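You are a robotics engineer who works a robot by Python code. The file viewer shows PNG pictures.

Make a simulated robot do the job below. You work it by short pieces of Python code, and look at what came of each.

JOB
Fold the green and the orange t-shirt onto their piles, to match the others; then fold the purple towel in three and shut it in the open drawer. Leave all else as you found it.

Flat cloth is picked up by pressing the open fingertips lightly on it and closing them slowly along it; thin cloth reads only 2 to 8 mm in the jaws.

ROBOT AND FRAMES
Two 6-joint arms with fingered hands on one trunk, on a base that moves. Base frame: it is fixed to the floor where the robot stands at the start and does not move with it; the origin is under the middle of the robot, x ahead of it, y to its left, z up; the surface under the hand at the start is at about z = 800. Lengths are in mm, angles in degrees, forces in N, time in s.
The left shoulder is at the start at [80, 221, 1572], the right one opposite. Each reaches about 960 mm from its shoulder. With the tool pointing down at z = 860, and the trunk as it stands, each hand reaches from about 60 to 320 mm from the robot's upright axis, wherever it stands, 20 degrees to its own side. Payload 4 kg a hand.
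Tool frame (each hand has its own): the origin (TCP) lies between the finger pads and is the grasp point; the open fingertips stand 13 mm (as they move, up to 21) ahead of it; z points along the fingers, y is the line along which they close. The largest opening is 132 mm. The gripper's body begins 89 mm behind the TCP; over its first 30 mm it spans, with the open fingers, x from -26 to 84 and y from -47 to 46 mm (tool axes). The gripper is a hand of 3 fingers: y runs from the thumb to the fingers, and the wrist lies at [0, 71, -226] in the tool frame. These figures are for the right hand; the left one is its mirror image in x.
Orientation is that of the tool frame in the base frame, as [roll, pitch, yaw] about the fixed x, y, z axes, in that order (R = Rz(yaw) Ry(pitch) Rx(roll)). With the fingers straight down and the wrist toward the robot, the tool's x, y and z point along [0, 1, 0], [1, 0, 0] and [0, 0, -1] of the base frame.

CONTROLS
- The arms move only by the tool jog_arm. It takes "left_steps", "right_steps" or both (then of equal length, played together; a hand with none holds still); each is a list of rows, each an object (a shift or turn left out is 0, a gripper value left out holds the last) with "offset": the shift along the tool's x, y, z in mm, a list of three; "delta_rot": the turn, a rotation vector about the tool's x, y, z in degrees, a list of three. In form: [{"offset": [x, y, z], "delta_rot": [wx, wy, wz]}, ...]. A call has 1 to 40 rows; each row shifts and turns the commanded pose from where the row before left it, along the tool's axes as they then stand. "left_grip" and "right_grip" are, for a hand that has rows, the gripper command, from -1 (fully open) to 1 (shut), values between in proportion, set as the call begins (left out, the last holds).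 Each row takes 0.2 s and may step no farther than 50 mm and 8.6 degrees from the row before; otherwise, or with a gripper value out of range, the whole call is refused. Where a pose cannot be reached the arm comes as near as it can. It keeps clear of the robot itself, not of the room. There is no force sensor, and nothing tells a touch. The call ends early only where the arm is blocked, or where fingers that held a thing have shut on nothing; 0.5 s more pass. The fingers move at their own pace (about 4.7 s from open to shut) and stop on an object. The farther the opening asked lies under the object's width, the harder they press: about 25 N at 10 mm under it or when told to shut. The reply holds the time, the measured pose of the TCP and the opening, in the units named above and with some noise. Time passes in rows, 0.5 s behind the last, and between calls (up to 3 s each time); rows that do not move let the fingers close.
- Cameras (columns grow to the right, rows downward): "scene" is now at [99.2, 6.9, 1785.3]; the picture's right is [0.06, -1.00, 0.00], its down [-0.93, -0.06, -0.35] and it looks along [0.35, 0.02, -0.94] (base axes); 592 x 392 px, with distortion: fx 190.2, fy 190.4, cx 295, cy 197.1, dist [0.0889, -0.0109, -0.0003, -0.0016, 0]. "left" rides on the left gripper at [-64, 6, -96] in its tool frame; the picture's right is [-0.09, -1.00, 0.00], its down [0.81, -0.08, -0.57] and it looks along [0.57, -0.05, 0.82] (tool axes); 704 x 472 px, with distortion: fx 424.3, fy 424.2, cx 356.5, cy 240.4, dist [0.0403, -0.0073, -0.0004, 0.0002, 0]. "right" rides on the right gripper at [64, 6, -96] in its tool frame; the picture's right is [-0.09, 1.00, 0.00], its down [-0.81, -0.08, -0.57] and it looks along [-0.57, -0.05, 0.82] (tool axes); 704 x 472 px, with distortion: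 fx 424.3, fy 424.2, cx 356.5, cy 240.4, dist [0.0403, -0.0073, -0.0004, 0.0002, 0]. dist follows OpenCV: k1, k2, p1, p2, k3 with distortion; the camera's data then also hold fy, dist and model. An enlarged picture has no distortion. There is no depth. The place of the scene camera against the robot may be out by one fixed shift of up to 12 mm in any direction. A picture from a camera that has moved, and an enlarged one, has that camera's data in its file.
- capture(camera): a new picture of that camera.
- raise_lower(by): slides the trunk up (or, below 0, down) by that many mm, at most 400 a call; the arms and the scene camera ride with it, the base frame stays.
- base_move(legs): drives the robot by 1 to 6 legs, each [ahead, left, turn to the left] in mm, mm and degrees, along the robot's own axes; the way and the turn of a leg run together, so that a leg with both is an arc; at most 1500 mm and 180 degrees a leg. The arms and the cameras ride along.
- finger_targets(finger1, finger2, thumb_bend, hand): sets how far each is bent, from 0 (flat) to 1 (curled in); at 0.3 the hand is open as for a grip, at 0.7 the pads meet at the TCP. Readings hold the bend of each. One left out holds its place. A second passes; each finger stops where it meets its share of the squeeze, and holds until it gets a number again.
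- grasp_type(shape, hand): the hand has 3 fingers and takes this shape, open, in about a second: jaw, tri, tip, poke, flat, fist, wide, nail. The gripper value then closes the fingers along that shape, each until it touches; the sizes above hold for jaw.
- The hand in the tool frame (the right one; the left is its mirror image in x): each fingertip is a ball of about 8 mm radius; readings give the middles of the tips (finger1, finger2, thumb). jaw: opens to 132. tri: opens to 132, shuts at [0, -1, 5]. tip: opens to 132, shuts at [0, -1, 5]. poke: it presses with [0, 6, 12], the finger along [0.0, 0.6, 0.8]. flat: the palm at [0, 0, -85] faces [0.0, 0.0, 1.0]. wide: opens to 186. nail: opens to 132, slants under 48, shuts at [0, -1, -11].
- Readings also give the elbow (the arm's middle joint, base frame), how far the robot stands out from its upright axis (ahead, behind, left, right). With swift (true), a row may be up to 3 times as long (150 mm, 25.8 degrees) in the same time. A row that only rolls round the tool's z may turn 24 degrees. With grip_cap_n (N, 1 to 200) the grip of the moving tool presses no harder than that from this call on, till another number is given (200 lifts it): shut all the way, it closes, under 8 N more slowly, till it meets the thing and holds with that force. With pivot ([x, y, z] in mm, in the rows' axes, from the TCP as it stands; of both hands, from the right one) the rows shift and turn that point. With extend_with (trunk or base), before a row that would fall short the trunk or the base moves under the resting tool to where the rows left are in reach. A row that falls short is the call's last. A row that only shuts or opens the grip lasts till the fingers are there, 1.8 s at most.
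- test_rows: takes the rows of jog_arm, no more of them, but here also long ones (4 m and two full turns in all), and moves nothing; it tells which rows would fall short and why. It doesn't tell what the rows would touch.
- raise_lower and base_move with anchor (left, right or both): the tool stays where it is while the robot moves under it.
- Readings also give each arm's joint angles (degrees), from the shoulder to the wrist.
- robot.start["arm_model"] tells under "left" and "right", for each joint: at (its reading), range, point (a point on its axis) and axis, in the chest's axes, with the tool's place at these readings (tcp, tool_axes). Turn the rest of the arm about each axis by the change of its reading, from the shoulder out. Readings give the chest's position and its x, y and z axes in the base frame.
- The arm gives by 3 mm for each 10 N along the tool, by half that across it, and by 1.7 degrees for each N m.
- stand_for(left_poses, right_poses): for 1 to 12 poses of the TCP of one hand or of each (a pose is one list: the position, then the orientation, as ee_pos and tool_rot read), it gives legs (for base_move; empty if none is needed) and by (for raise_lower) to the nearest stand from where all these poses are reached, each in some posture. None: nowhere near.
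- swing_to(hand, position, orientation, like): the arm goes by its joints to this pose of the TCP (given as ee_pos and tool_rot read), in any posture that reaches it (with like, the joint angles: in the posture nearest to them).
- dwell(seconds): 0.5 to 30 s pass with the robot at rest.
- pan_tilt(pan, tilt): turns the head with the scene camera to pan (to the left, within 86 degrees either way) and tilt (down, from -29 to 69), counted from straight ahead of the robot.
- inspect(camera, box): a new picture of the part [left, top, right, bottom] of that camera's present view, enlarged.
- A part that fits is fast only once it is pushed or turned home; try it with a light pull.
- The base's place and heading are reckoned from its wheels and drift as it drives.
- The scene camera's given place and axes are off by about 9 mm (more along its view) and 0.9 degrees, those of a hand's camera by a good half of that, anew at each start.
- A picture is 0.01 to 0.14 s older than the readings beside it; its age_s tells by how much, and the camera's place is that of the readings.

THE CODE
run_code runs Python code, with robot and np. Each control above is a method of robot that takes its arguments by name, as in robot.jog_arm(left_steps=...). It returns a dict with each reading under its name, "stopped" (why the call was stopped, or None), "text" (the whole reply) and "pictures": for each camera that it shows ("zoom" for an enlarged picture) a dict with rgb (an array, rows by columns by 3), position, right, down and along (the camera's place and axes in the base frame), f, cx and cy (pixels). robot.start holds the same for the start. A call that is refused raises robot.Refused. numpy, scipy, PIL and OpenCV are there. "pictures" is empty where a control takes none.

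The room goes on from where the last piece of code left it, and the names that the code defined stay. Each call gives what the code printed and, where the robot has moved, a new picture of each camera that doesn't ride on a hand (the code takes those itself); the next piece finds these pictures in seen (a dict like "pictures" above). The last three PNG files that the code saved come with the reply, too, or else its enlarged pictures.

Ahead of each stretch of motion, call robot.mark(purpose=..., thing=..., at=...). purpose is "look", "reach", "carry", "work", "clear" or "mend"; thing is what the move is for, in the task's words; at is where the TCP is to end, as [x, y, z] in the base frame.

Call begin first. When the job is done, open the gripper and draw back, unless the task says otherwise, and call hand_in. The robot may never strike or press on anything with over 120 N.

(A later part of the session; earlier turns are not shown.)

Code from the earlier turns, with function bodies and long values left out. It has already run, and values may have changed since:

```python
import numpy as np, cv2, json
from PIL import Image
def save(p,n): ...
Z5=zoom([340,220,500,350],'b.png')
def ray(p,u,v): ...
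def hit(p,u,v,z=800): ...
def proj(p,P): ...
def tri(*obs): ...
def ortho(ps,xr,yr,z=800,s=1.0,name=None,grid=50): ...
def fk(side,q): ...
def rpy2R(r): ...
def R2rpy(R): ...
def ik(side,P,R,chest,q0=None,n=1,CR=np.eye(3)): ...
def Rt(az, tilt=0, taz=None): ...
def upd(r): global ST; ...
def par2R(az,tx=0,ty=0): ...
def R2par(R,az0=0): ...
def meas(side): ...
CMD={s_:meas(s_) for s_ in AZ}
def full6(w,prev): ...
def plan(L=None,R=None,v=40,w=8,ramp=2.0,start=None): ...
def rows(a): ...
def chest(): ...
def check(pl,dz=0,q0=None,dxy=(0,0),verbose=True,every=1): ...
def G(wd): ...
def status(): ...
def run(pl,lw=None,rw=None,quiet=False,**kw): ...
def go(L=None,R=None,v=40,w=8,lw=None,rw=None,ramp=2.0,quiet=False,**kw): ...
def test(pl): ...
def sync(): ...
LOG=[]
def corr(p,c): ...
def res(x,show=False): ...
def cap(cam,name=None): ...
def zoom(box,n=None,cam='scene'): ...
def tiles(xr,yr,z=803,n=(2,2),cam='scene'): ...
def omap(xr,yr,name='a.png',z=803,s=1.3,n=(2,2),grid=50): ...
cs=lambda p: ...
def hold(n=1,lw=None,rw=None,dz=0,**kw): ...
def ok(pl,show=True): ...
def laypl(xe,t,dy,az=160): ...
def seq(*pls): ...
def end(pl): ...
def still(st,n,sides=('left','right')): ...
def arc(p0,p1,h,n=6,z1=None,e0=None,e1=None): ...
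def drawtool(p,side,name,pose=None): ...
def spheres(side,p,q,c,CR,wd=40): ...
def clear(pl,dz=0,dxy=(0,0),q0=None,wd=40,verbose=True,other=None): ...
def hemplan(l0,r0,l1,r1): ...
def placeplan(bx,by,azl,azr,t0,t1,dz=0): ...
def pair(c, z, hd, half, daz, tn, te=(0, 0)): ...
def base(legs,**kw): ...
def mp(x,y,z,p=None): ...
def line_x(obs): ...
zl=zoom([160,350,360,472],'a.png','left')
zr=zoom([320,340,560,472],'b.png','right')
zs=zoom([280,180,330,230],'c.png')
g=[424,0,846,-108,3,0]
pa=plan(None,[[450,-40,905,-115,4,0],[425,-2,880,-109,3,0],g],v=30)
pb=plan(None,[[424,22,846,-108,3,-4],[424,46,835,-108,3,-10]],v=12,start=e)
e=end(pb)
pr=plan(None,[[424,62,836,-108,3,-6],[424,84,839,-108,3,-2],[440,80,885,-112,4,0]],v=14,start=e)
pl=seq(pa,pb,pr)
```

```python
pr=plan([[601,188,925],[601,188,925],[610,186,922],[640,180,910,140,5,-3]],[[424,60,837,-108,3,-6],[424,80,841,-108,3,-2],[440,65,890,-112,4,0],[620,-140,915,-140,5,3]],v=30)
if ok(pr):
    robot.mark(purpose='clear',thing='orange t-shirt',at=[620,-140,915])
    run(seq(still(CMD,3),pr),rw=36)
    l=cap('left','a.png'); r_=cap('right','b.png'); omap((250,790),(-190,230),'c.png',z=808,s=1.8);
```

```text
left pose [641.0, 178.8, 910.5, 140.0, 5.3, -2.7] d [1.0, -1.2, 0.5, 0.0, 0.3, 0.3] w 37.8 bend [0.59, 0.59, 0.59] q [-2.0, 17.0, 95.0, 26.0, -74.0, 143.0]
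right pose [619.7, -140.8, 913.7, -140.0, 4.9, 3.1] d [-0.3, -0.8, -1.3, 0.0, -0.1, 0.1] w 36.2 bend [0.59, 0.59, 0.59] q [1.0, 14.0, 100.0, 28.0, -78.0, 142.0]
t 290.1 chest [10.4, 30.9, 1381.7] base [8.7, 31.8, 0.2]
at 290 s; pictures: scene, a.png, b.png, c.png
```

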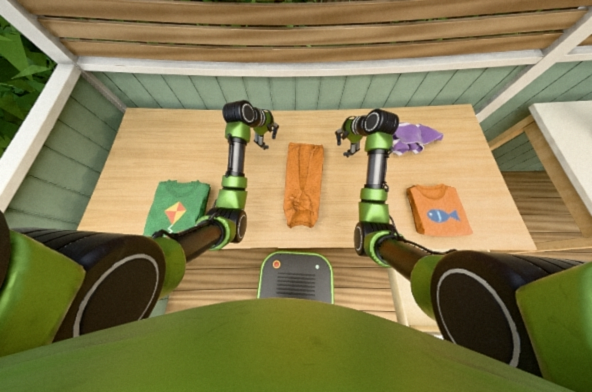

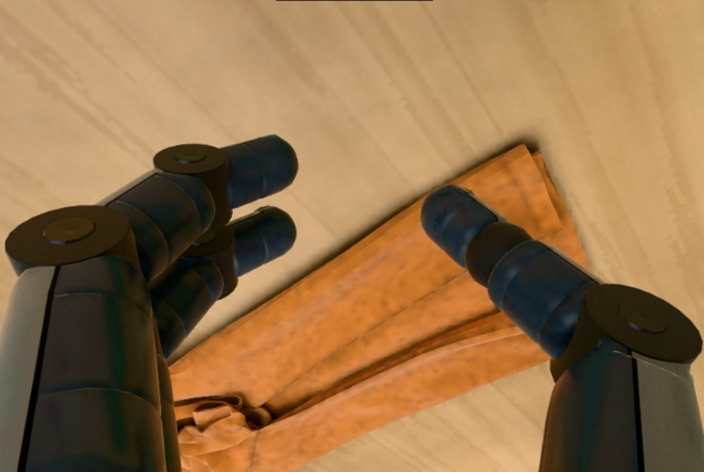

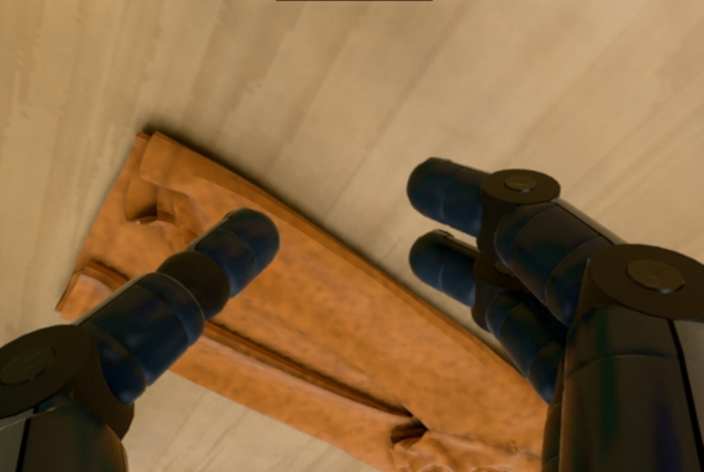

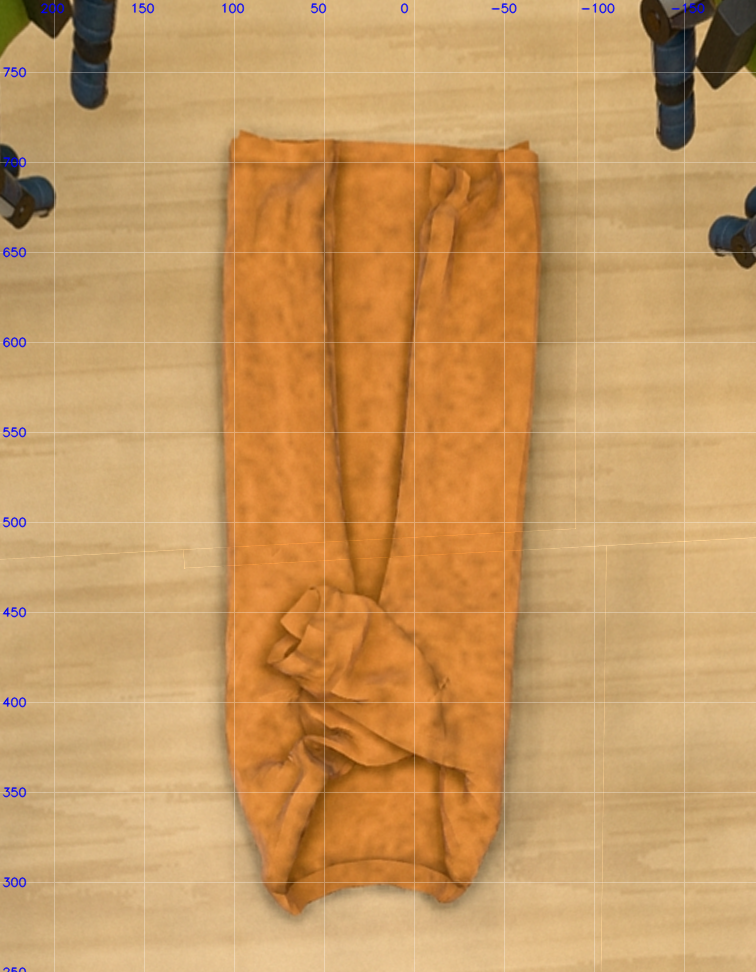

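```python
gl=[689,76,815.5,152,0,-4]; gr=[686,-42,815.5,-152,0,4]
pa=plan([[685,92,862,150,2,-5],gl],[[682,-58,862,-150,2,5],gr],v=30); e=end(pa)
pc=plan([[673,76,816]],[[670,-42,816]],v=2.8,ramp=0,start=e); e=end(pc)
pb=plan(arc(e['left'],[348,85,846,150,20,-6],120),arc(e['right'],[346,-33,846,-150,20,6],120),v=30,start=e); e=end(pb)
pr=plan([[328,86,841,148,10,-6],[292,87,840,146,4,-6]],[[326,-33,841,-148,10,6],[290,-33,840,-146,4,6]],v=12,start=e,ramp=1)
pl=seq(pa,pc,pb,pr); clear(pl,wd=36,verbose=2); print(ok(pl))
```

```text
clearance 24 at row 8 of 37 parts [6, 6] ikerr 20.9 at 31
   left [-30. -34.  62.   5. -74. 143.] [ -2.  29. 136.  27. -32. 172.]
   right [-30. -35.  65.   4. -77. 142.] [  1.  27. 137.  28. -32. 172.]
left hand would fall short: row 25, 26, 27, 29 (row 25: joint 6 at its end (1 is at the shoulder); short by 31.0 mm and 2.0 degrees; the last pose is in reach with the trunk moved by 50.0 mm; with extend_with the robot looks for a place from which the rows are in reach)
right hand would fall short: row 26, 27, 28, 30 (row 26: joint 6 at its end (1 is at the shoulder); short by 11.0 mm and 1.0 degrees; no clear posture reaches the last pose from here; it does with the base 100.0 mm ahead and 0.0 to the left; it does with the tool turned by [8.0, -12.0, -1.0] degrees about the base axes; with ext
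False
at 290 s; pictures: scene
```

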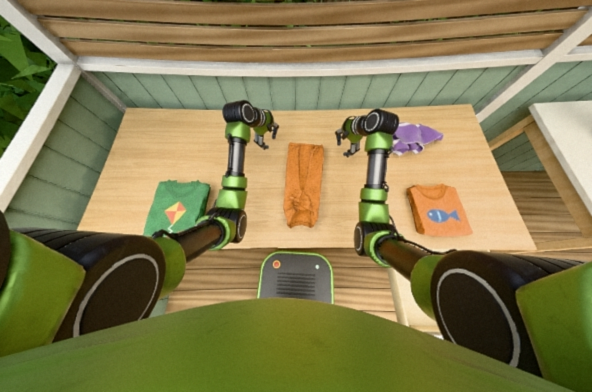

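```python
gl=[690,74,815.5,142,-2,-4]; gr=[686,-39,815.5,-142,-2,4]
pa=plan([[686,92,862,142,1,-5],gl],[[682,-58,862,-142,1,5],gr],v=30); e=end(pa)
pc=plan([[676,80,816]],[[672,-45,816]],v=2.8,ramp=0,start=e); e=end(pc)
pb=plan(arc(e['left'],[350,90,846,136,15,-10],120),arc(e['right'],[348,-35,846,-136,15,10],120),v=30,start=e); e=end(pb)
pr=plan([[330,88,841,135,8,-8],[294,86,840,134,3,-7]],[[328,-33,841,-135,8,8],[292,-31,840,-134,3,7]],v=12,start=e,ramp=1)
pl=seq(pa,pc,pb,pr); clear(pl,wd=36,verbose=2)
if ok(pl):
    robot.mark(purpose='reach',thing='orange t-shirt',at=gl[:3])
    run(pa,lw=38,rw=38); run(seq(pc,still(end(pc),1)),lw=0,rw=0)
    l=cap('left','a.png'); r_=cap('right','b.png'); zoom([250,110,370,235],'c.png')
```

```text
clearance 25 at row 37 of 37 parts [15, 15] ikerr 0.0 at 1
   left [-30. -33.  58.  17. -78. 143.] [ -2.  31. 136.  27. -41. 160.]
   right [-30. -34.  61.  17. -79. 142.] [  1.  29. 136.  28. -41. 160.]
left pose [691.6, 72.7, 817.1, 142.2, -2.0, -3.6] d [1.6, -1.3, 1.6, 0.2, -0.0, 0.4] w 39.2 bend [0.59, 0.59, 0.58] q [-12.0, 31.0, 59.0, 24.0, -56.0, 148.0]
right pose [686.4, -39.6, 817.1, -141.9, -1.9, 3.9] d [0.4, -0.6, 1.6, 0.1, 0.1, -0.1] w 38.5 bend [0.59, 0.59, 0.59] q [-9.0, 29.0, 63.0, 25.0, -58.0, 146.0]
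t 292.3 chest [9.5, 30.8, 1381.9] base [8.7, 31.8, 0.2]
left pose [677.4, 78.6, 818.3, 142.1, -2.0, -3.7] d [1.4, -1.4, 2.3, 0.1, -0.0, 0.3] w 0.0 bend [0.7, 0.7, 0.7] q [-12.0, 28.0, 64.0, 23.0, -58.0, 149.0]
right pose [672.0, -45.2, 817.7, -141.9, -1.8, 4.1] d [0.0, -0.2, 1.7, 0.1, 0.2, 0.1] w 0.0 bend [0.7, 0.7, 0.7] q [-9.0, 26.0, 68.0, 25.0, -60.0, 146.0]
t 294.4 chest [9.0, 30.8, 1381.8] base [8.7, 31.8, 0.2]
at 295 s; pictures: scene, a.png, b.png, c.png
```

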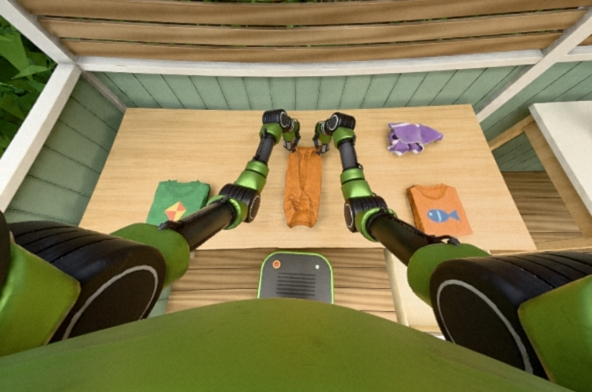

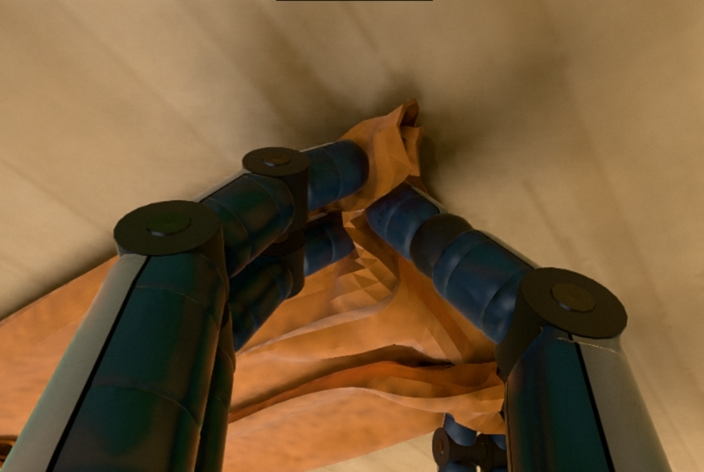

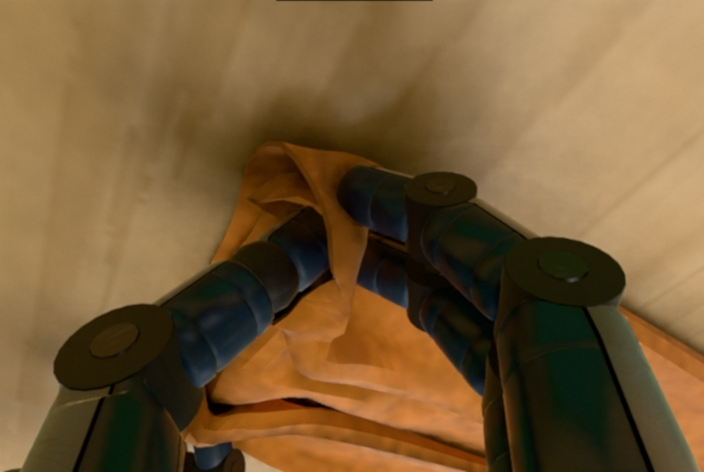

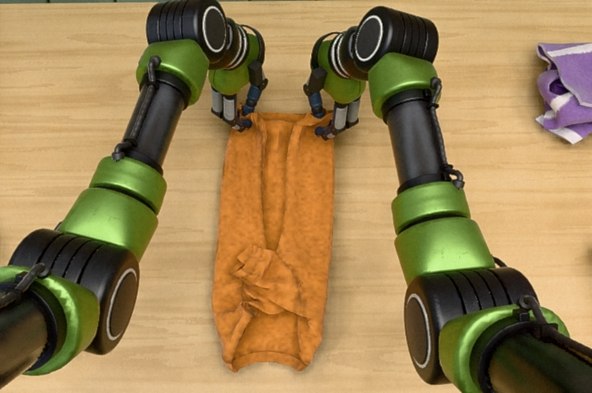

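```python
pb=plan(arc(CMD['left'],[350,90,846,136,15,-10],120),arc(CMD['right'],[348,-35,846,-136,15,10],120),v=30)
robot.mark(purpose='work',thing='orange t-shirt',at=[350,90,846])
run(pb)
l=cap('left','a.png'); r_=cap('right','b.png'); omap((230,620),(-150,200),'c.png',z=815,s=2.2,n=(1,1));
```

```text
left pose [350.3, 88.7, 846.2, 136.0, 15.1, -9.8] d [0.3, -1.3, 0.2, -0.0, 0.1, 0.2] w 0.0 bend [0.72, 0.71, 0.71] q [-26.0, -32.0, 128.0, 20.0, -40.0, 152.0]
right pose [347.2, -35.1, 845.7, -136.0, 14.8, 10.0] d [-0.8, -0.1, -0.3, -0.0, -0.2, 0.0] w 0.0 bend [0.71, 0.71, 0.7] q [-24.0, -34.0, 128.0, 23.0, -41.0, 149.0]
t 299.6 chest [6.9, 30.9, 1381.7] base [8.7, 31.8, 0.2]
at 300 s; pictures: scene, a.png, b.png, c.png
```

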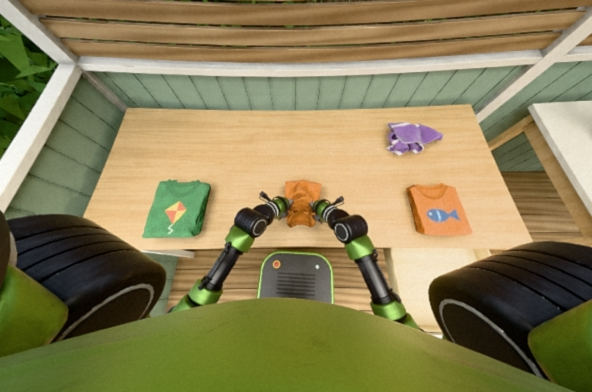

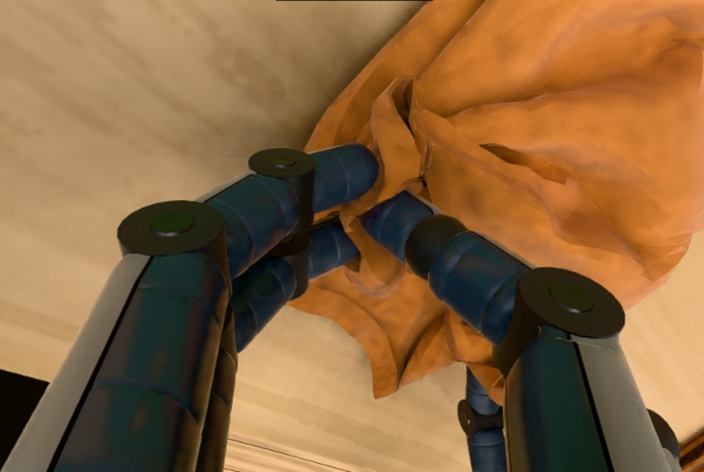

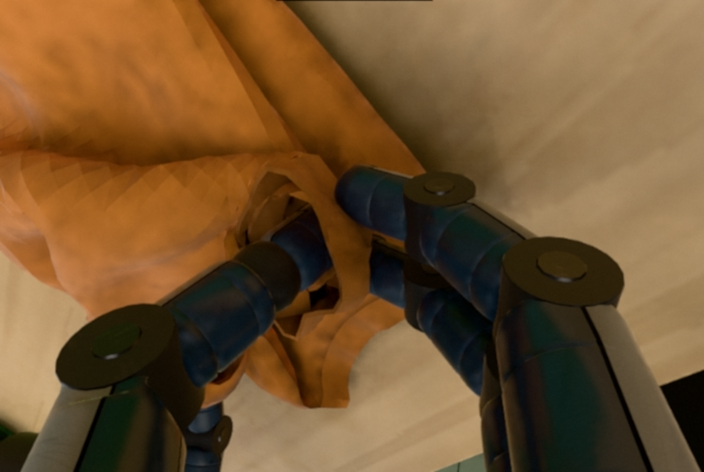

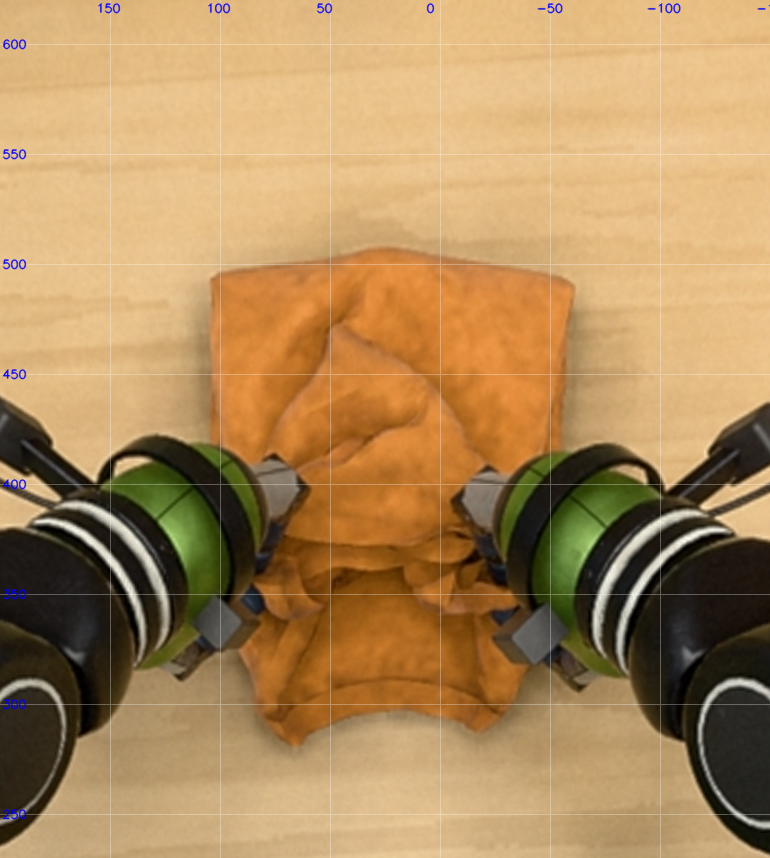

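```python
p0=plan([[343,97,845,136,14,-10]],[[341,-43,845,-136,14,10]],v=8,ramp=1); e=end(p0)
pr=plan([[326,97,843,135,8,-8],[296,97,843,134,3,-7]],[[324,-43,843,-135,8,8],[294,-43,843,-134,3,7]],v=12,start=e,ramp=1); e=end(pr)
p2=plan([[305,105,885,134,3,-6],[420,125,920,140,3,-5],[478,120,895,144,0,-4]],[[303,-52,885,-134,3,6],[420,-80,920,-140,3,5],[478,-75,895,-144,0,4]],v=34,start=e)
pl=seq(p0,pr,p2); clear(pl,wd=40,verbose=2)
if ok(pl):
    run(p0,quiet=True)
    robot.mark(purpose='clear',thing='orange t-shirt',at=[305,105,885])
    run(seq(still(CMD,3),pr),lw=36,rw=36,quiet=True)
    robot.mark(purpose='reach',thing='orange t-shirt',at=[480,80,818])
    run(p2,lw=48,rw=48)
    l=cap('left','a.png'); r_=cap('right','b.png'); omap((230,620),(-150,200),'c.png',z=815,s=2.2,n=(1,1));
```

```text
clearance 37 at row 0 of 17 parts [15, 15] ikerr 0.0 at 6
   left [-26. -33. 118.  19. -78. 148.] [-12.  -3. 138.  24. -41. 159.]
   right [-25. -34. 118.  20. -79. 147.] [-10.  -3. 139.  25. -41. 158.]
left pose [479.8, 118.4, 894.9, 144.1, -0.0, -3.9] d [1.8, -1.6, -0.1, 0.1, -0.0, 0.1] w 47.5 bend [0.55, 0.56, 0.56] q [-13.0, -3.0, 118.0, 18.0, -77.0, 160.0]
right pose [477.8, -75.5, 894.0, -144.1, -0.1, 4.0] d [-0.2, -0.5, -1.0, -0.1, -0.1, 0.0] w 47.8 bend [0.56, 0.56, 0.55] q [-10.0, -4.0, 120.0, 20.0, -78.0, 157.0]
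t 306.3 chest [9.1, 30.9, 1381.7] base [8.7, 31.8, 0.2]
at 306 s; pictures: scene, a.png, b.png, c.png
```

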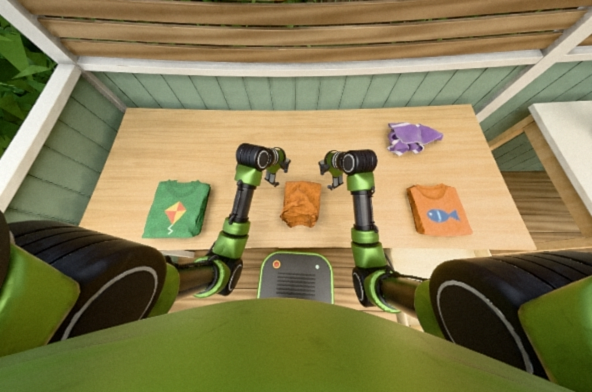

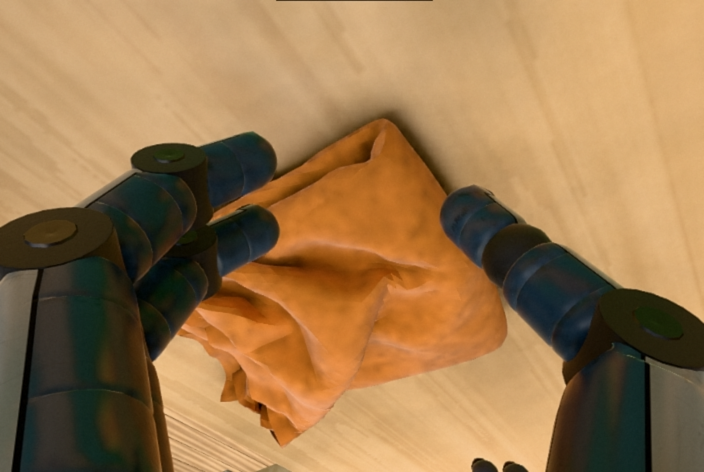

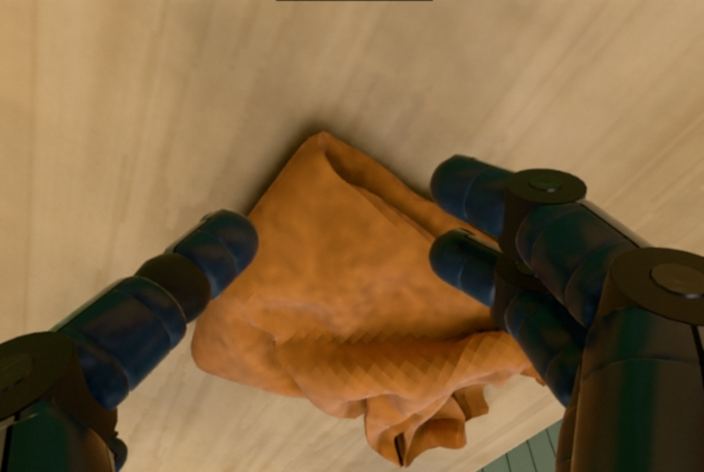

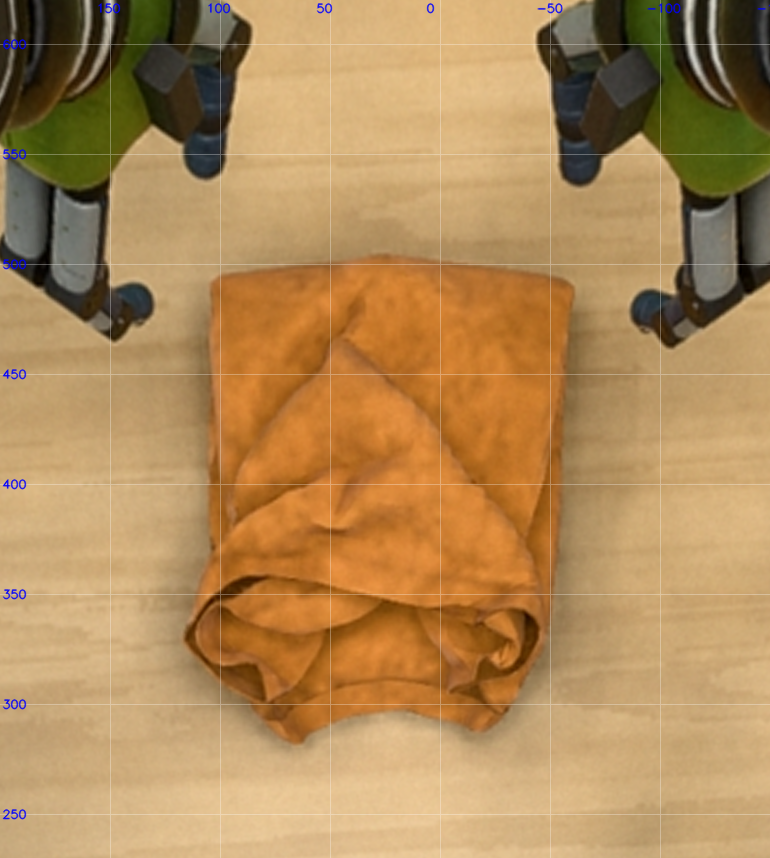

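```python
gl=[479,75,818,146,-9,-5]; gr=[477,-32,818,-146,-9,5]
pa=plan([[482,84,855,146,-6,-5],gl],[[480,-41,855,-146,-6,5],gr],v=22); e=end(pa)
pb=plan([[472,76,870,146,-4,-6],[470,78,960,146,12,-7],[500,78,1050,146,30,-8]],[[470,-33,870,-146,-4,6],[468,-33,960,-146,12,7],[498,-33,1050,-146,30,8]],v=28,start=e)
pl=seq(pa,pb); clear(pl,wd=48,verbose=2)
if ok(pl):
    run(pa); hold(9,lw=0,rw=0)
    l=cap('left','a.png'); r_=cap('right','b.png'); zoom([250,130,370,235],'c.png')
```

```text
clearance 21 at row 7 of 18 parts [15, 15] ikerr 0.0 at 2
   left [-23.  -7. 101.   6. -77. 159.] [-12.   1. 139.  19. -63. 168.]
   right [-20.  -8. 102.   8. -78. 158.] [-10.   0. 140.  20. -63. 166.]
left pose [480.9, 73.8, 818.2, 146.0, -9.0, -4.8] d [1.9, -1.2, 0.2, 0.0, 0.0, 0.2] w 47.5 bend [0.55, 0.56, 0.56] q [-18.0, 1.0, 101.0, 17.0, -71.0, 166.0]
right pose [476.8, -32.7, 818.0, -145.8, -9.1, 5.1] d [-0.2, -0.7, 0.0, 0.2, -0.1, 0.1] w 47.8 bend [0.56, 0.56, 0.55] q [-15.0, -0.0, 103.0, 19.0, -72.0, 163.0]
t 308.2 chest [8.9, 30.9, 1381.8] base [8.7, 31.8, 0.2]
left pose [480.8, 73.8, 818.7, 146.1, -9.0, -4.8] d [1.8, -1.2, 0.7, 0.1, 0.0, 0.2] w 2.5 bend [0.68, 0.67, 0.7] q [-18.0, 1.0, 101.0, 17.0, -71.0, 166.0]
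right pose [476.9, -32.7, 818.7, -145.8, -9.1, 5.1] d [-0.1, -0.7, 0.7, 0.2, -0.1, 0.1] w 0.5 bend [0.69, 0.67, 0.7] q [-15.0, -0.0, 103.0, 19.0, -72.0, 163.0]
t 312.2 chest [8.3, 30.9, 1381.7] base [8.7, 31.8, 0.2]
at 312 s; pictures: scene, a.png, b.png, c.png
```

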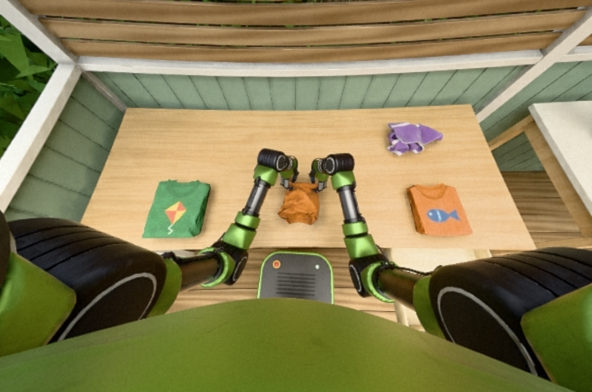

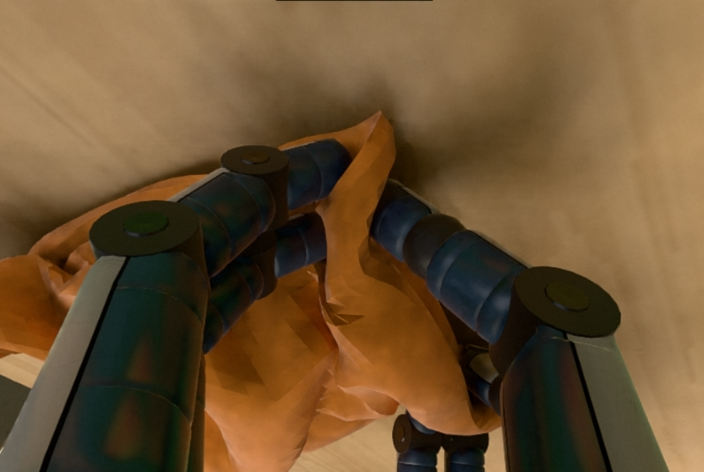

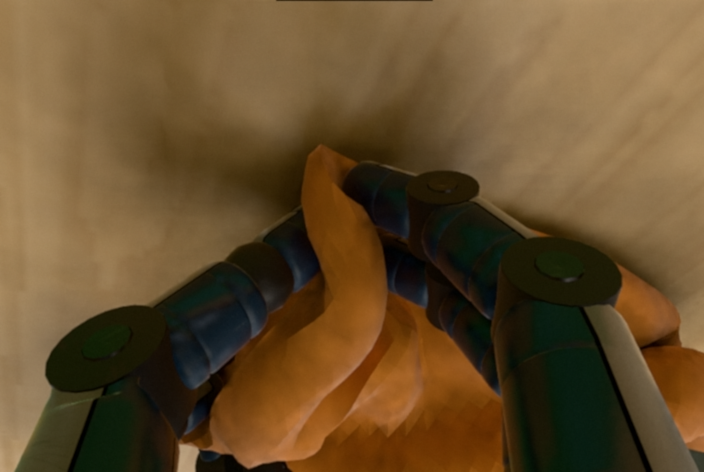

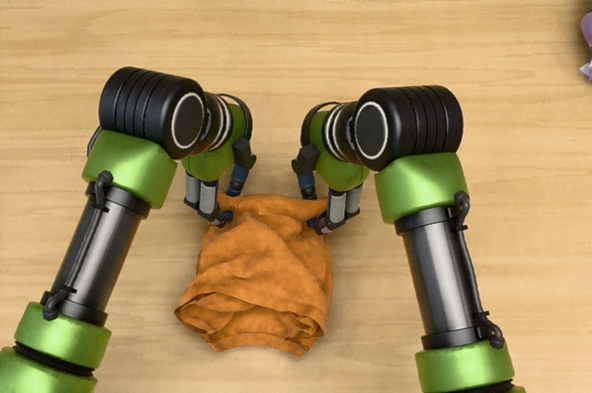

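```python
pb=plan([[474,77,870,146,-4,-6],[490,81,960,148,12,-7],[570,83,1050,152,28,-7],[660,83,1062,155,38,-7]],[[472,-34,870,-146,-4,6],[490,-38,960,-148,12,7],[574,-40,1050,-152,28,7],[667,-40,1062,-155,38,7]],v=28)
clear(pb,wd=5,verbose=2)
if ok(pb):
    robot.mark(purpose='carry',thing='orange t-shirt',at=[300,-480,856])
    run(pb)
    l=cap('left','a.png'); r_=cap('right','b.png'); pz=zoom([250,70,350,170],'c.png')
```

```text
clearance 22 at row 0 of 16 parts [6, 6] ikerr 0.0 at 16
   left [-20.  -4. 101.   5. -74. 165.] [-17.  11. 130.  18. -49. 169.]
   right [-17.  -5. 102.   7. -75. 164.] [-14.  11. 131.  19. -49. 167.]
left pose [661.2, 80.3, 1063.1, 154.7, 37.9, -7.0] d [1.2, -2.7, 1.1, -0.3, -0.1, -0.0] w 2.5 bend [0.69, 0.68, 0.7] q [-17.0, 11.0, 116.0, 4.0, -50.0, 167.0]
right pose [666.9, -39.9, 1062.2, -154.9, 37.9, 7.1] d [-0.1, 0.1, 0.2, 0.1, -0.1, 0.1] w 0.8 bend [0.7, 0.68, 0.7] q [-14.0, 10.0, 117.0, 8.0, -50.0, 164.0]
t 315.9 chest [10.0, 30.9, 1381.7] base [8.7, 31.8, 0.2]
at 316 s; pictures: scene, a.png, b.png, c.png
```

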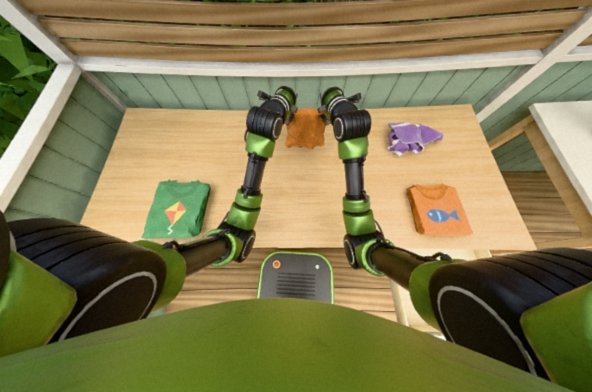

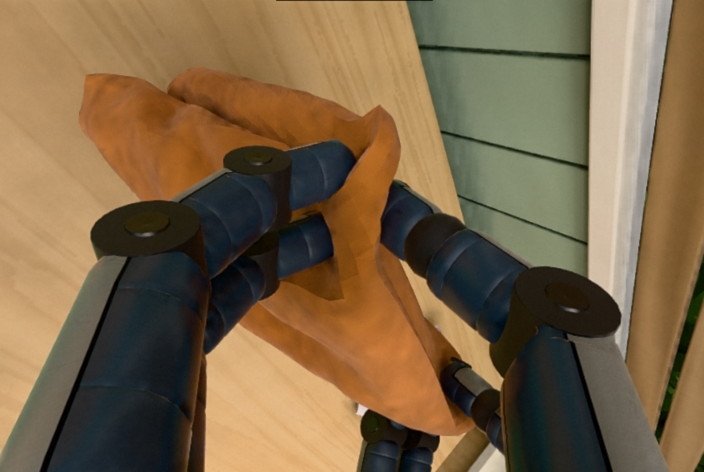

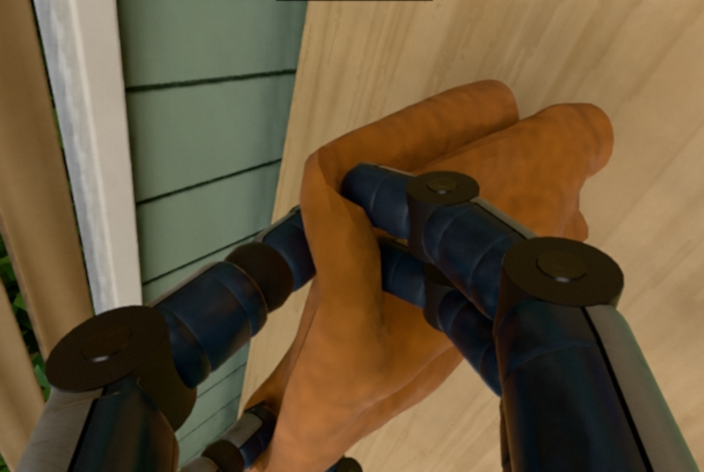

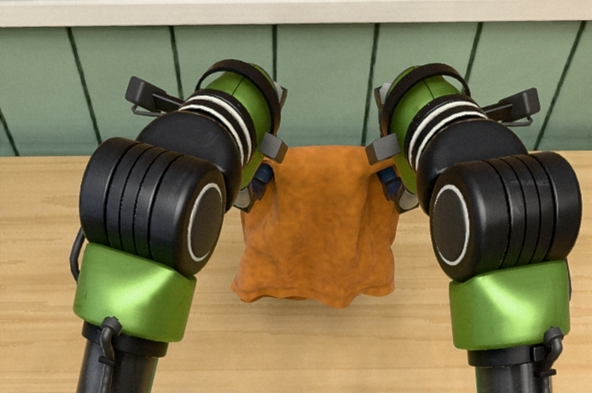

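```python
print('hem corners',tri((l,84,76),(pz,233,289)),tri((r_,608,130),(pz,393,290)))
D1=zoom([370,235,520,345],'a.png')
old=[p for p in LOG if p['cam']=='scene' and abs(p['st']['clock']-137.1)<.2][0]
im=Image.fromarray(old['rgb']).crop((420,170,592,290)).resize((172*5,120*5),Image.BICUBIC); im.save('b.png')
Image.fromarray(Z5['rgb']).save('c.png')
```

```text
hem corners (array([637.4, 114.3, 892.1]), [1.2, 1.2]) (array([637.6, -57.8, 903.9]), [1.4, 1.4])
at 317 s; pictures: a.png, b.png, c.png
```

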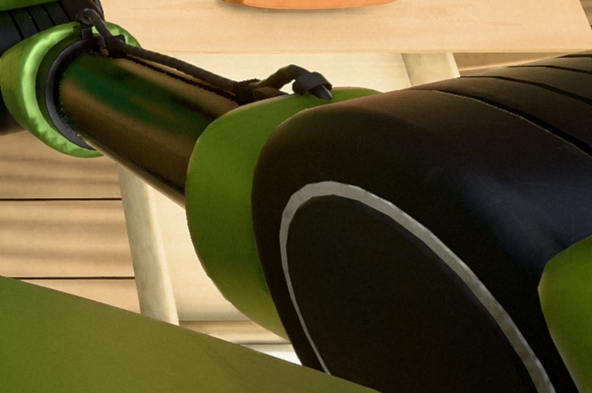

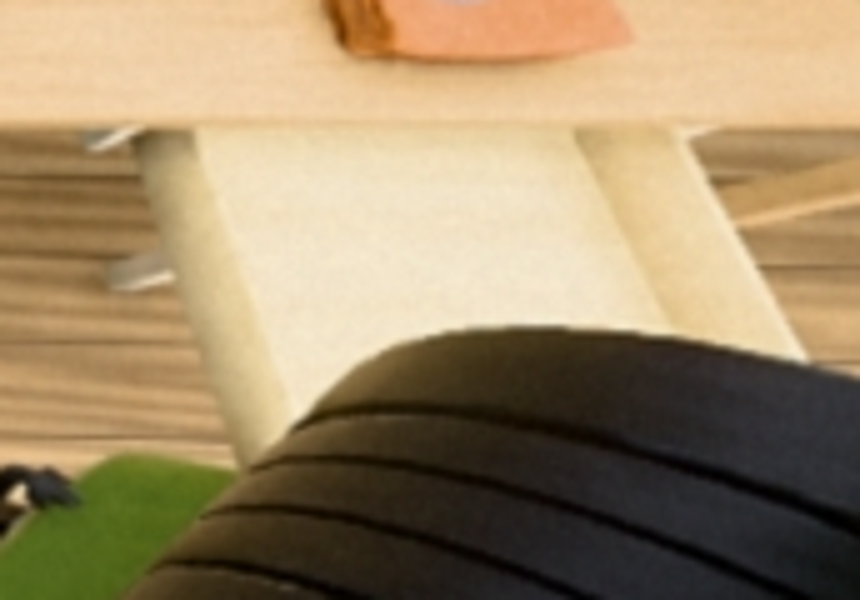

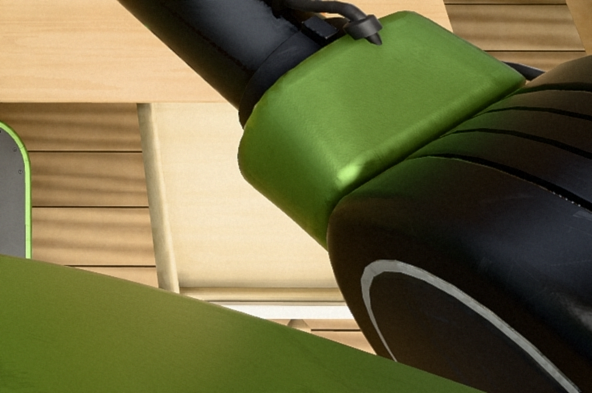

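```python
z5=cs(Z5)
print('floor corner',tri((z5,178,288),(D1,180,322)))
for z in (700,750): print(z,[hit(z5,u,v,z).round() for u,v in[(137,104),(157,287),(240,305),(300,318),(298,328)]],[hit(D1,u,v,z).round() for u,v in[(118,167),(141,311),(270,345),(290,360),(453,54),(403,54)]])
lc=[p for p in LOG if p['cam']=='left' and abs(p['st']['clock']-242.5)<.2][0]; rc=[p for p in LOG if p['cam']=='right' and abs(p['st']['clock']-242.5)<.2][0]
def vert(*obs):
    A=np.zeros((2,2));b=np.zeros(2)
    for p,u,v in obs:
        o,d=ray(p,u,v); n=np.array([-d[1],d[0]]);n/=np.linalg.norm(n);A+=np.outer(n,n);b+=n*(n@o[:2])
    return np.linalg.solve(A,b).round()
print('column',vert((lc,265,400),(rc,500,365)),vert((lc,292,404),(rc,500,365)),vert((lc,197,366),(rc,437,397)),vert((lc,265,400),(rc,437,397)),vert((lc,292,404),(rc,437,397)),vert((lc,197,366),(rc,412,408)))
```

```text
floor corner (array([ -28.1, -366.1,  783. ]), [5.8, 5.8])
700 [array([ 232., -352.,  700.]), array([ -46., -363.,  700.]), array([ -64., -490.,  700.]), array([ -77., -580.,  700.]), array([ -90., -575.,  700.])] [array([ 116., -359.,  700.]), array([ -28., -367.,  700.]), array([ -52., -501.,  700.]), array([ -65., -519.,  700.]), array([ 269., -783.,  700.]), array([ 265., -723.,  700.])]
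750 [array([ 227., -336.,  750.]), array([ -39., -346.,  750.]), array([ -56., -467.,  750.]), array([ -68., -553.,  750.]), array([ -81., -548.,  750.])] [array([ 116., -337.,  750.]), array([ -20., -345.,  750.]), array([ -43., -471.,  750.]), array([ -55., -489.,  750.]), array([ 260., -738.,  750.]), array([ 257., -681.,  750.])]
column [-57. -29.] [-13. -50.] [-59.  98.] [31. 31.] [62.  9.] [-16. 117.]
at 317 s; pictures: none, as the robot has not moved
```

```python
base([[-175,-120,0],[0,-432,0]])
l=cap('left','a.png'); r_=cap('right','b.png'); omap((200,620),(-760,-340),'c.png',z=828,s=2,n=(1,1));
```

```text
left pose [491.8, -466.2, 1062.2, 156.1, 38.2, -6.2] d [0.0, 0.0, 0.0, 0.0, 0.0, 0.0] w 2.2 bend [0.69, 0.68, 0.7] q [-18.0, 11.0, 116.0, 3.0, -49.0, 168.0]
right pose [498.9, -585.9, 1061.9, -154.0, 38.0, 7.6] d [0.0, 0.0, 0.0, 0.0, 0.0, 0.0] w 0.8 bend [0.7, 0.68, 0.7] q [-14.0, 10.0, 117.0, 8.0, -49.0, 164.0]
t 321.4 chest [-159.4, -525.1, 1381.7] base [-161.7, -528.6, 1.2]
at 322 s; pictures: scene, a.png, b.png, c.png
```

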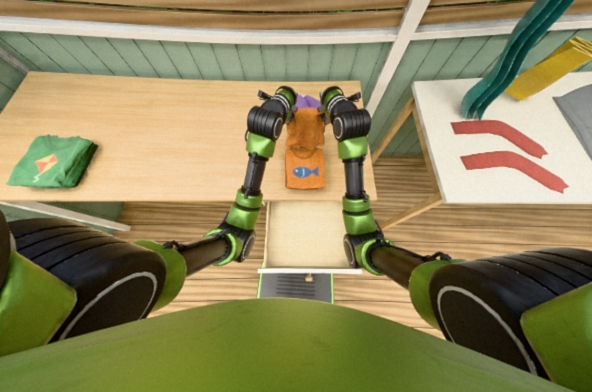

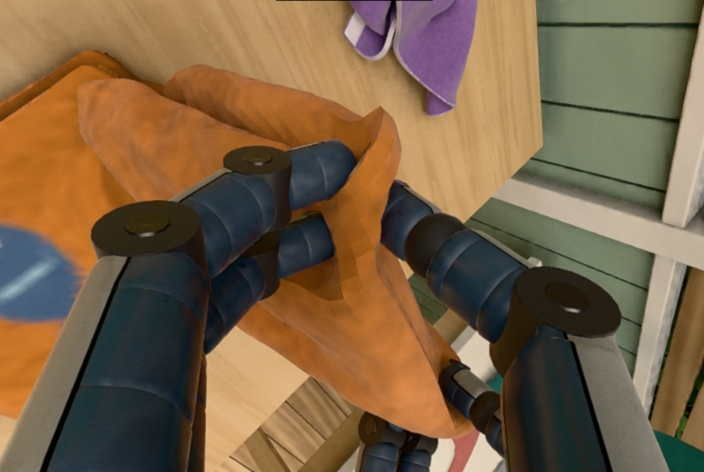

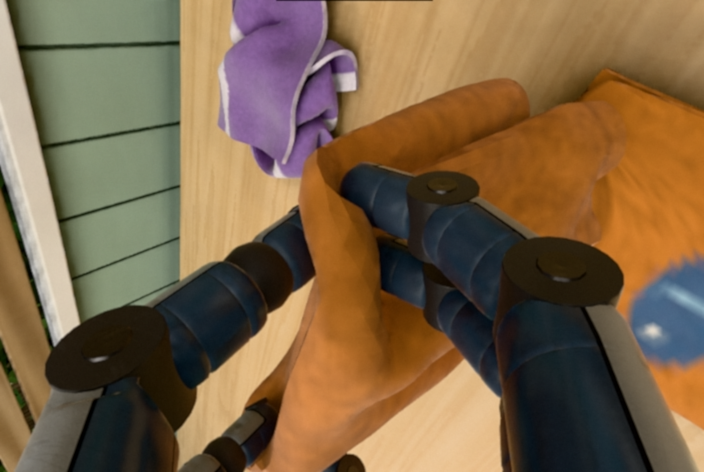

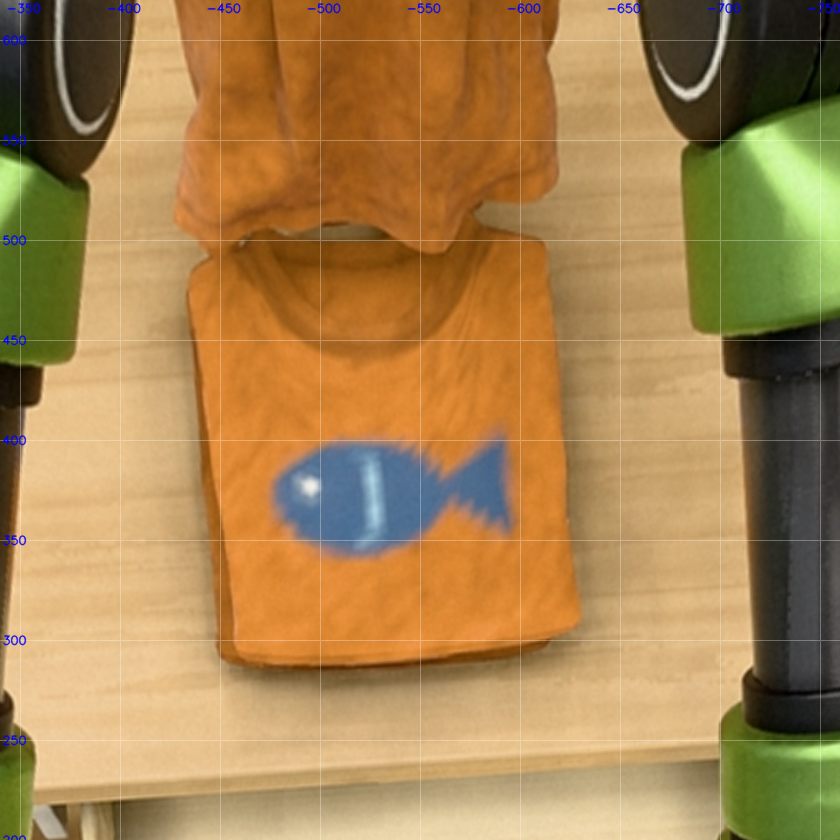

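```python
def pr2(c,z,az,tn,te=7,hd=94.5,half=60): return pair(c,z,hd,half,(az-90,-az-90),tn,(-te,te))
W=[pr2((540,-524),1020,151,38),pr2((520,-525),992,151,38),pr2((460,-529),945,150,37),pr2((385,-535),890,147,36),pr2((338,-539),862,144,36)]
pl=plan([w[0] for w in W],[w[1] for w in W],v=22,w=6)
clear(pl,wd=5,verbose=2)
if ok(pl):
    run(pl)
    l=cap('left','a.png'); r_=cap('right','b.png'); omap((200,620),(-760,-340),'c.png',z=840,s=2,n=(1,1));
```

```text
clearance 33 at row 0 of 17 parts [6, 6] ikerr 3.1 at 17
   left [-27. -17. 104.  -7. -49. 164.] [-16.  14. 116.   5. -21. 172.]
   right [-14. -19. 103.   8. -49. 125.] [-11.  15. 116.  38. -26. 164.]
left hand would fall short: row 17 (row 17: joint 6 at its end (1 is at the shoulder); short by 7.0 mm and 1.0 degrees; another posture of the arm reaches the last pose; with extend_with the robot looks for a place from which the rows are in reach)
at 323 s; pictures: scene
```

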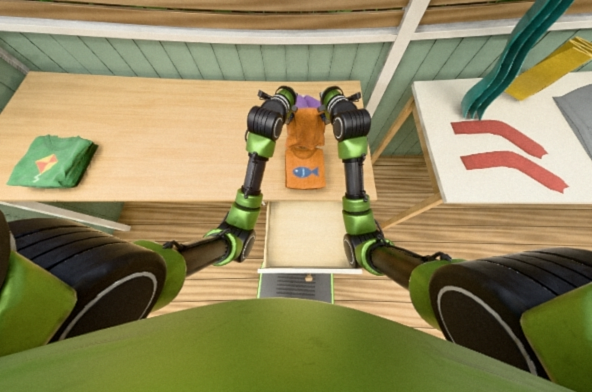

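```python
def pr2(c,z,az,tn,te=7,hd=94.5,half=60): return pair(c,z,hd,half,(az-5-90,-az-5-90),tn,(-te-2,te-1))
W=[pr2((540,-524),1020,152,38),pr2((520,-525),992,151,38),pr2((460,-529),945,149,37),pr2((385,-535),890,146,36),pr2((338,-539),862,144,36)]
pl=plan([w[0] for w in W],[w[1] for w in W],v=22,w=6)
clear(pl,wd=5,verbose=2)
if ok(pl):
    run(pl)
    l=cap('left','a.png'); r_=cap('right','b.png'); omap((200,620),(-760,-340),'c.png',z=840,s=2,n=(1,1));
```

```text
clearance 33 at row 0 of 17 parts [6, 6] ikerr 0.0 at 1
   left [-26. -18. 104.   4. -49. 153.] [-15.  14. 116.  13. -20. 168.]
   right [-16. -19. 103.   8. -49. 138.] [-12.  15. 116.  28. -22. 164.]
left pose [335.1, -480.6, 865.2, 143.5, 37.1, -6.1] d [1.8, -1.4, 3.2, -0.0, 0.5, 0.1] w 2.2 bend [0.69, 0.68, 0.7] q [-26.0, -18.0, 113.0, 5.0, -20.0, 158.0]
right pose [343.8, -599.6, 864.1, -144.7, 35.8, 9.0] d [1.1, -0.8, 2.1, -0.2, 0.4, 0.2] w 0.8 bend [0.7, 0.68, 0.7] q [-16.0, -19.0, 114.0, 28.0, -22.0, 138.0]
t 326.6 chest [-161.5, -527.5, 1381.8] base [-161.6, -528.8, 1.2]
at 327 s; pictures: scene, a.png, b.png, c.png
```

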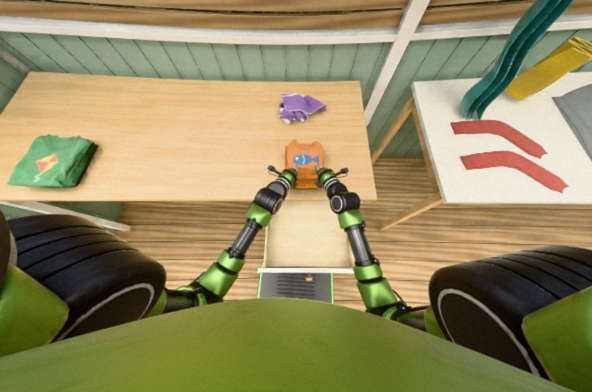

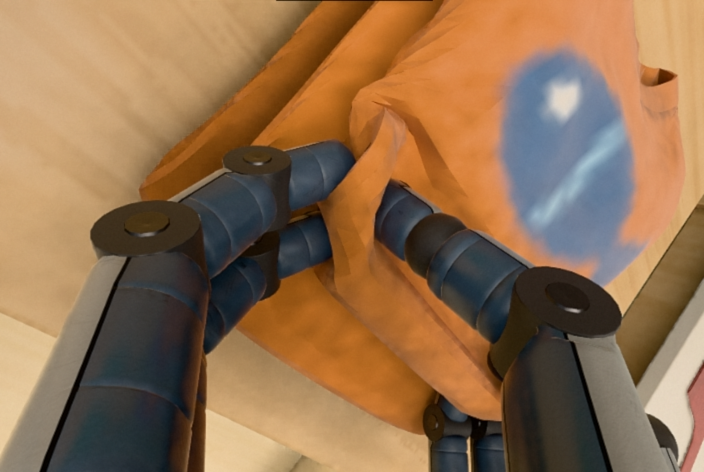

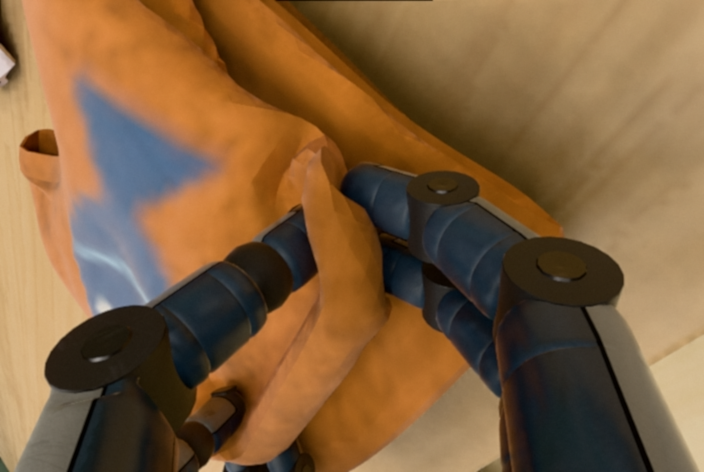

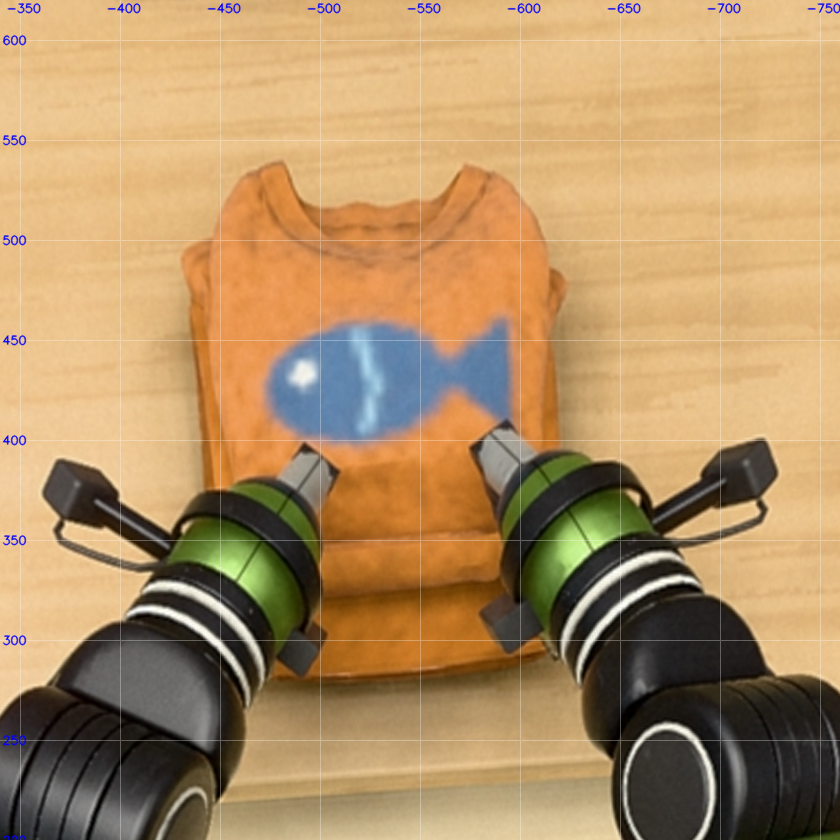

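```python
W=[pr2((318,-541),867,143,36)]
p0=plan([w[0] for w in W],[w[1] for w in W],v=8,w=6,ramp=1); e=end(p0)
W=[pr2((296,-543),877,142,34,half=62),pr2((280,-544),912,140,30,half=72)]
p2=plan([w[0] for w in W],[w[1] for w in W],v=12,w=6,ramp=1,start=e)
clear(seq(p0,p2),wd=40,verbose=2)
if ok(seq(p0,p2)):
    run(p0)
    robot.mark(purpose='clear',thing='orange t-shirt',at=[275,-472,912])
    a=still(CMD,3)
    for s_ in a: a[s_][:,2]+=[0,1,3,5]
    p2=plan([w[0] for w in W],[w[1] for w in W],v=12,w=6,ramp=1,start=end(a))
    run(seq(a,p2),lw=38,rw=38)
    l=cap('left','a.png'); r_=cap('right','b.png'); omap((200,620),(-760,-340),'c.png',z=845,s=2,n=(1,1));
```

```text
clearance 41 at row 4 of 11 parts [15, 15] ikerr 0.0 at 1
   left [-29. -24. 112.   3. -36. 155.] [-25. -17. 128.  10. -20. 160.]
   right [-18. -25. 113.  24. -39. 139.] [-15. -18. 129.  27. -22. 142.]
left pose [314.0, -482.3, 868.6, 142.5, 37.0, -6.1] d [0.7, -1.1, 1.6, 0.0, 0.4, 0.1] w 2.2 bend [0.69, 0.68, 0.7] q [-28.0, -20.0, 116.0, 1.0, -20.0, 161.0]
right pose [323.5, -601.7, 868.1, -143.9, 35.7, 8.9] d [0.8, -0.9, 1.1, -0.4, 0.3, 0.1] w 0.8 bend [0.7, 0.68, 0.7] q [-17.0, -22.0, 117.0, 28.0, -22.0, 138.0]
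t 327.9 chest [-161.6, -527.5, 1381.7] base [-161.7, -528.8, 1.2]
left pose [273.7, -473.9, 912.8, 139.5, 30.6, -6.6] d [-0.7, -1.7, 0.8, -0.0, 0.0, 0.0] w 39.0 bend [0.58, 0.59, 0.58] q [-28.0, -24.0, 128.0, 8.0, -36.0, 157.0]
right pose [285.5, -617.3, 912.4, -140.4, 29.4, 8.6] d [-0.1, -1.5, 0.4, 0.1, -0.1, 0.2] w 39.0 bend [0.58, 0.58, 0.58] q [-14.0, -25.0, 130.0, 26.0, -39.0, 140.0]
t 331.3 chest [-161.8, -527.5, 1381.7] base [-161.6, -528.8, 1.2]
at 331 s; pictures: scene, a.png, b.png, c.png
```

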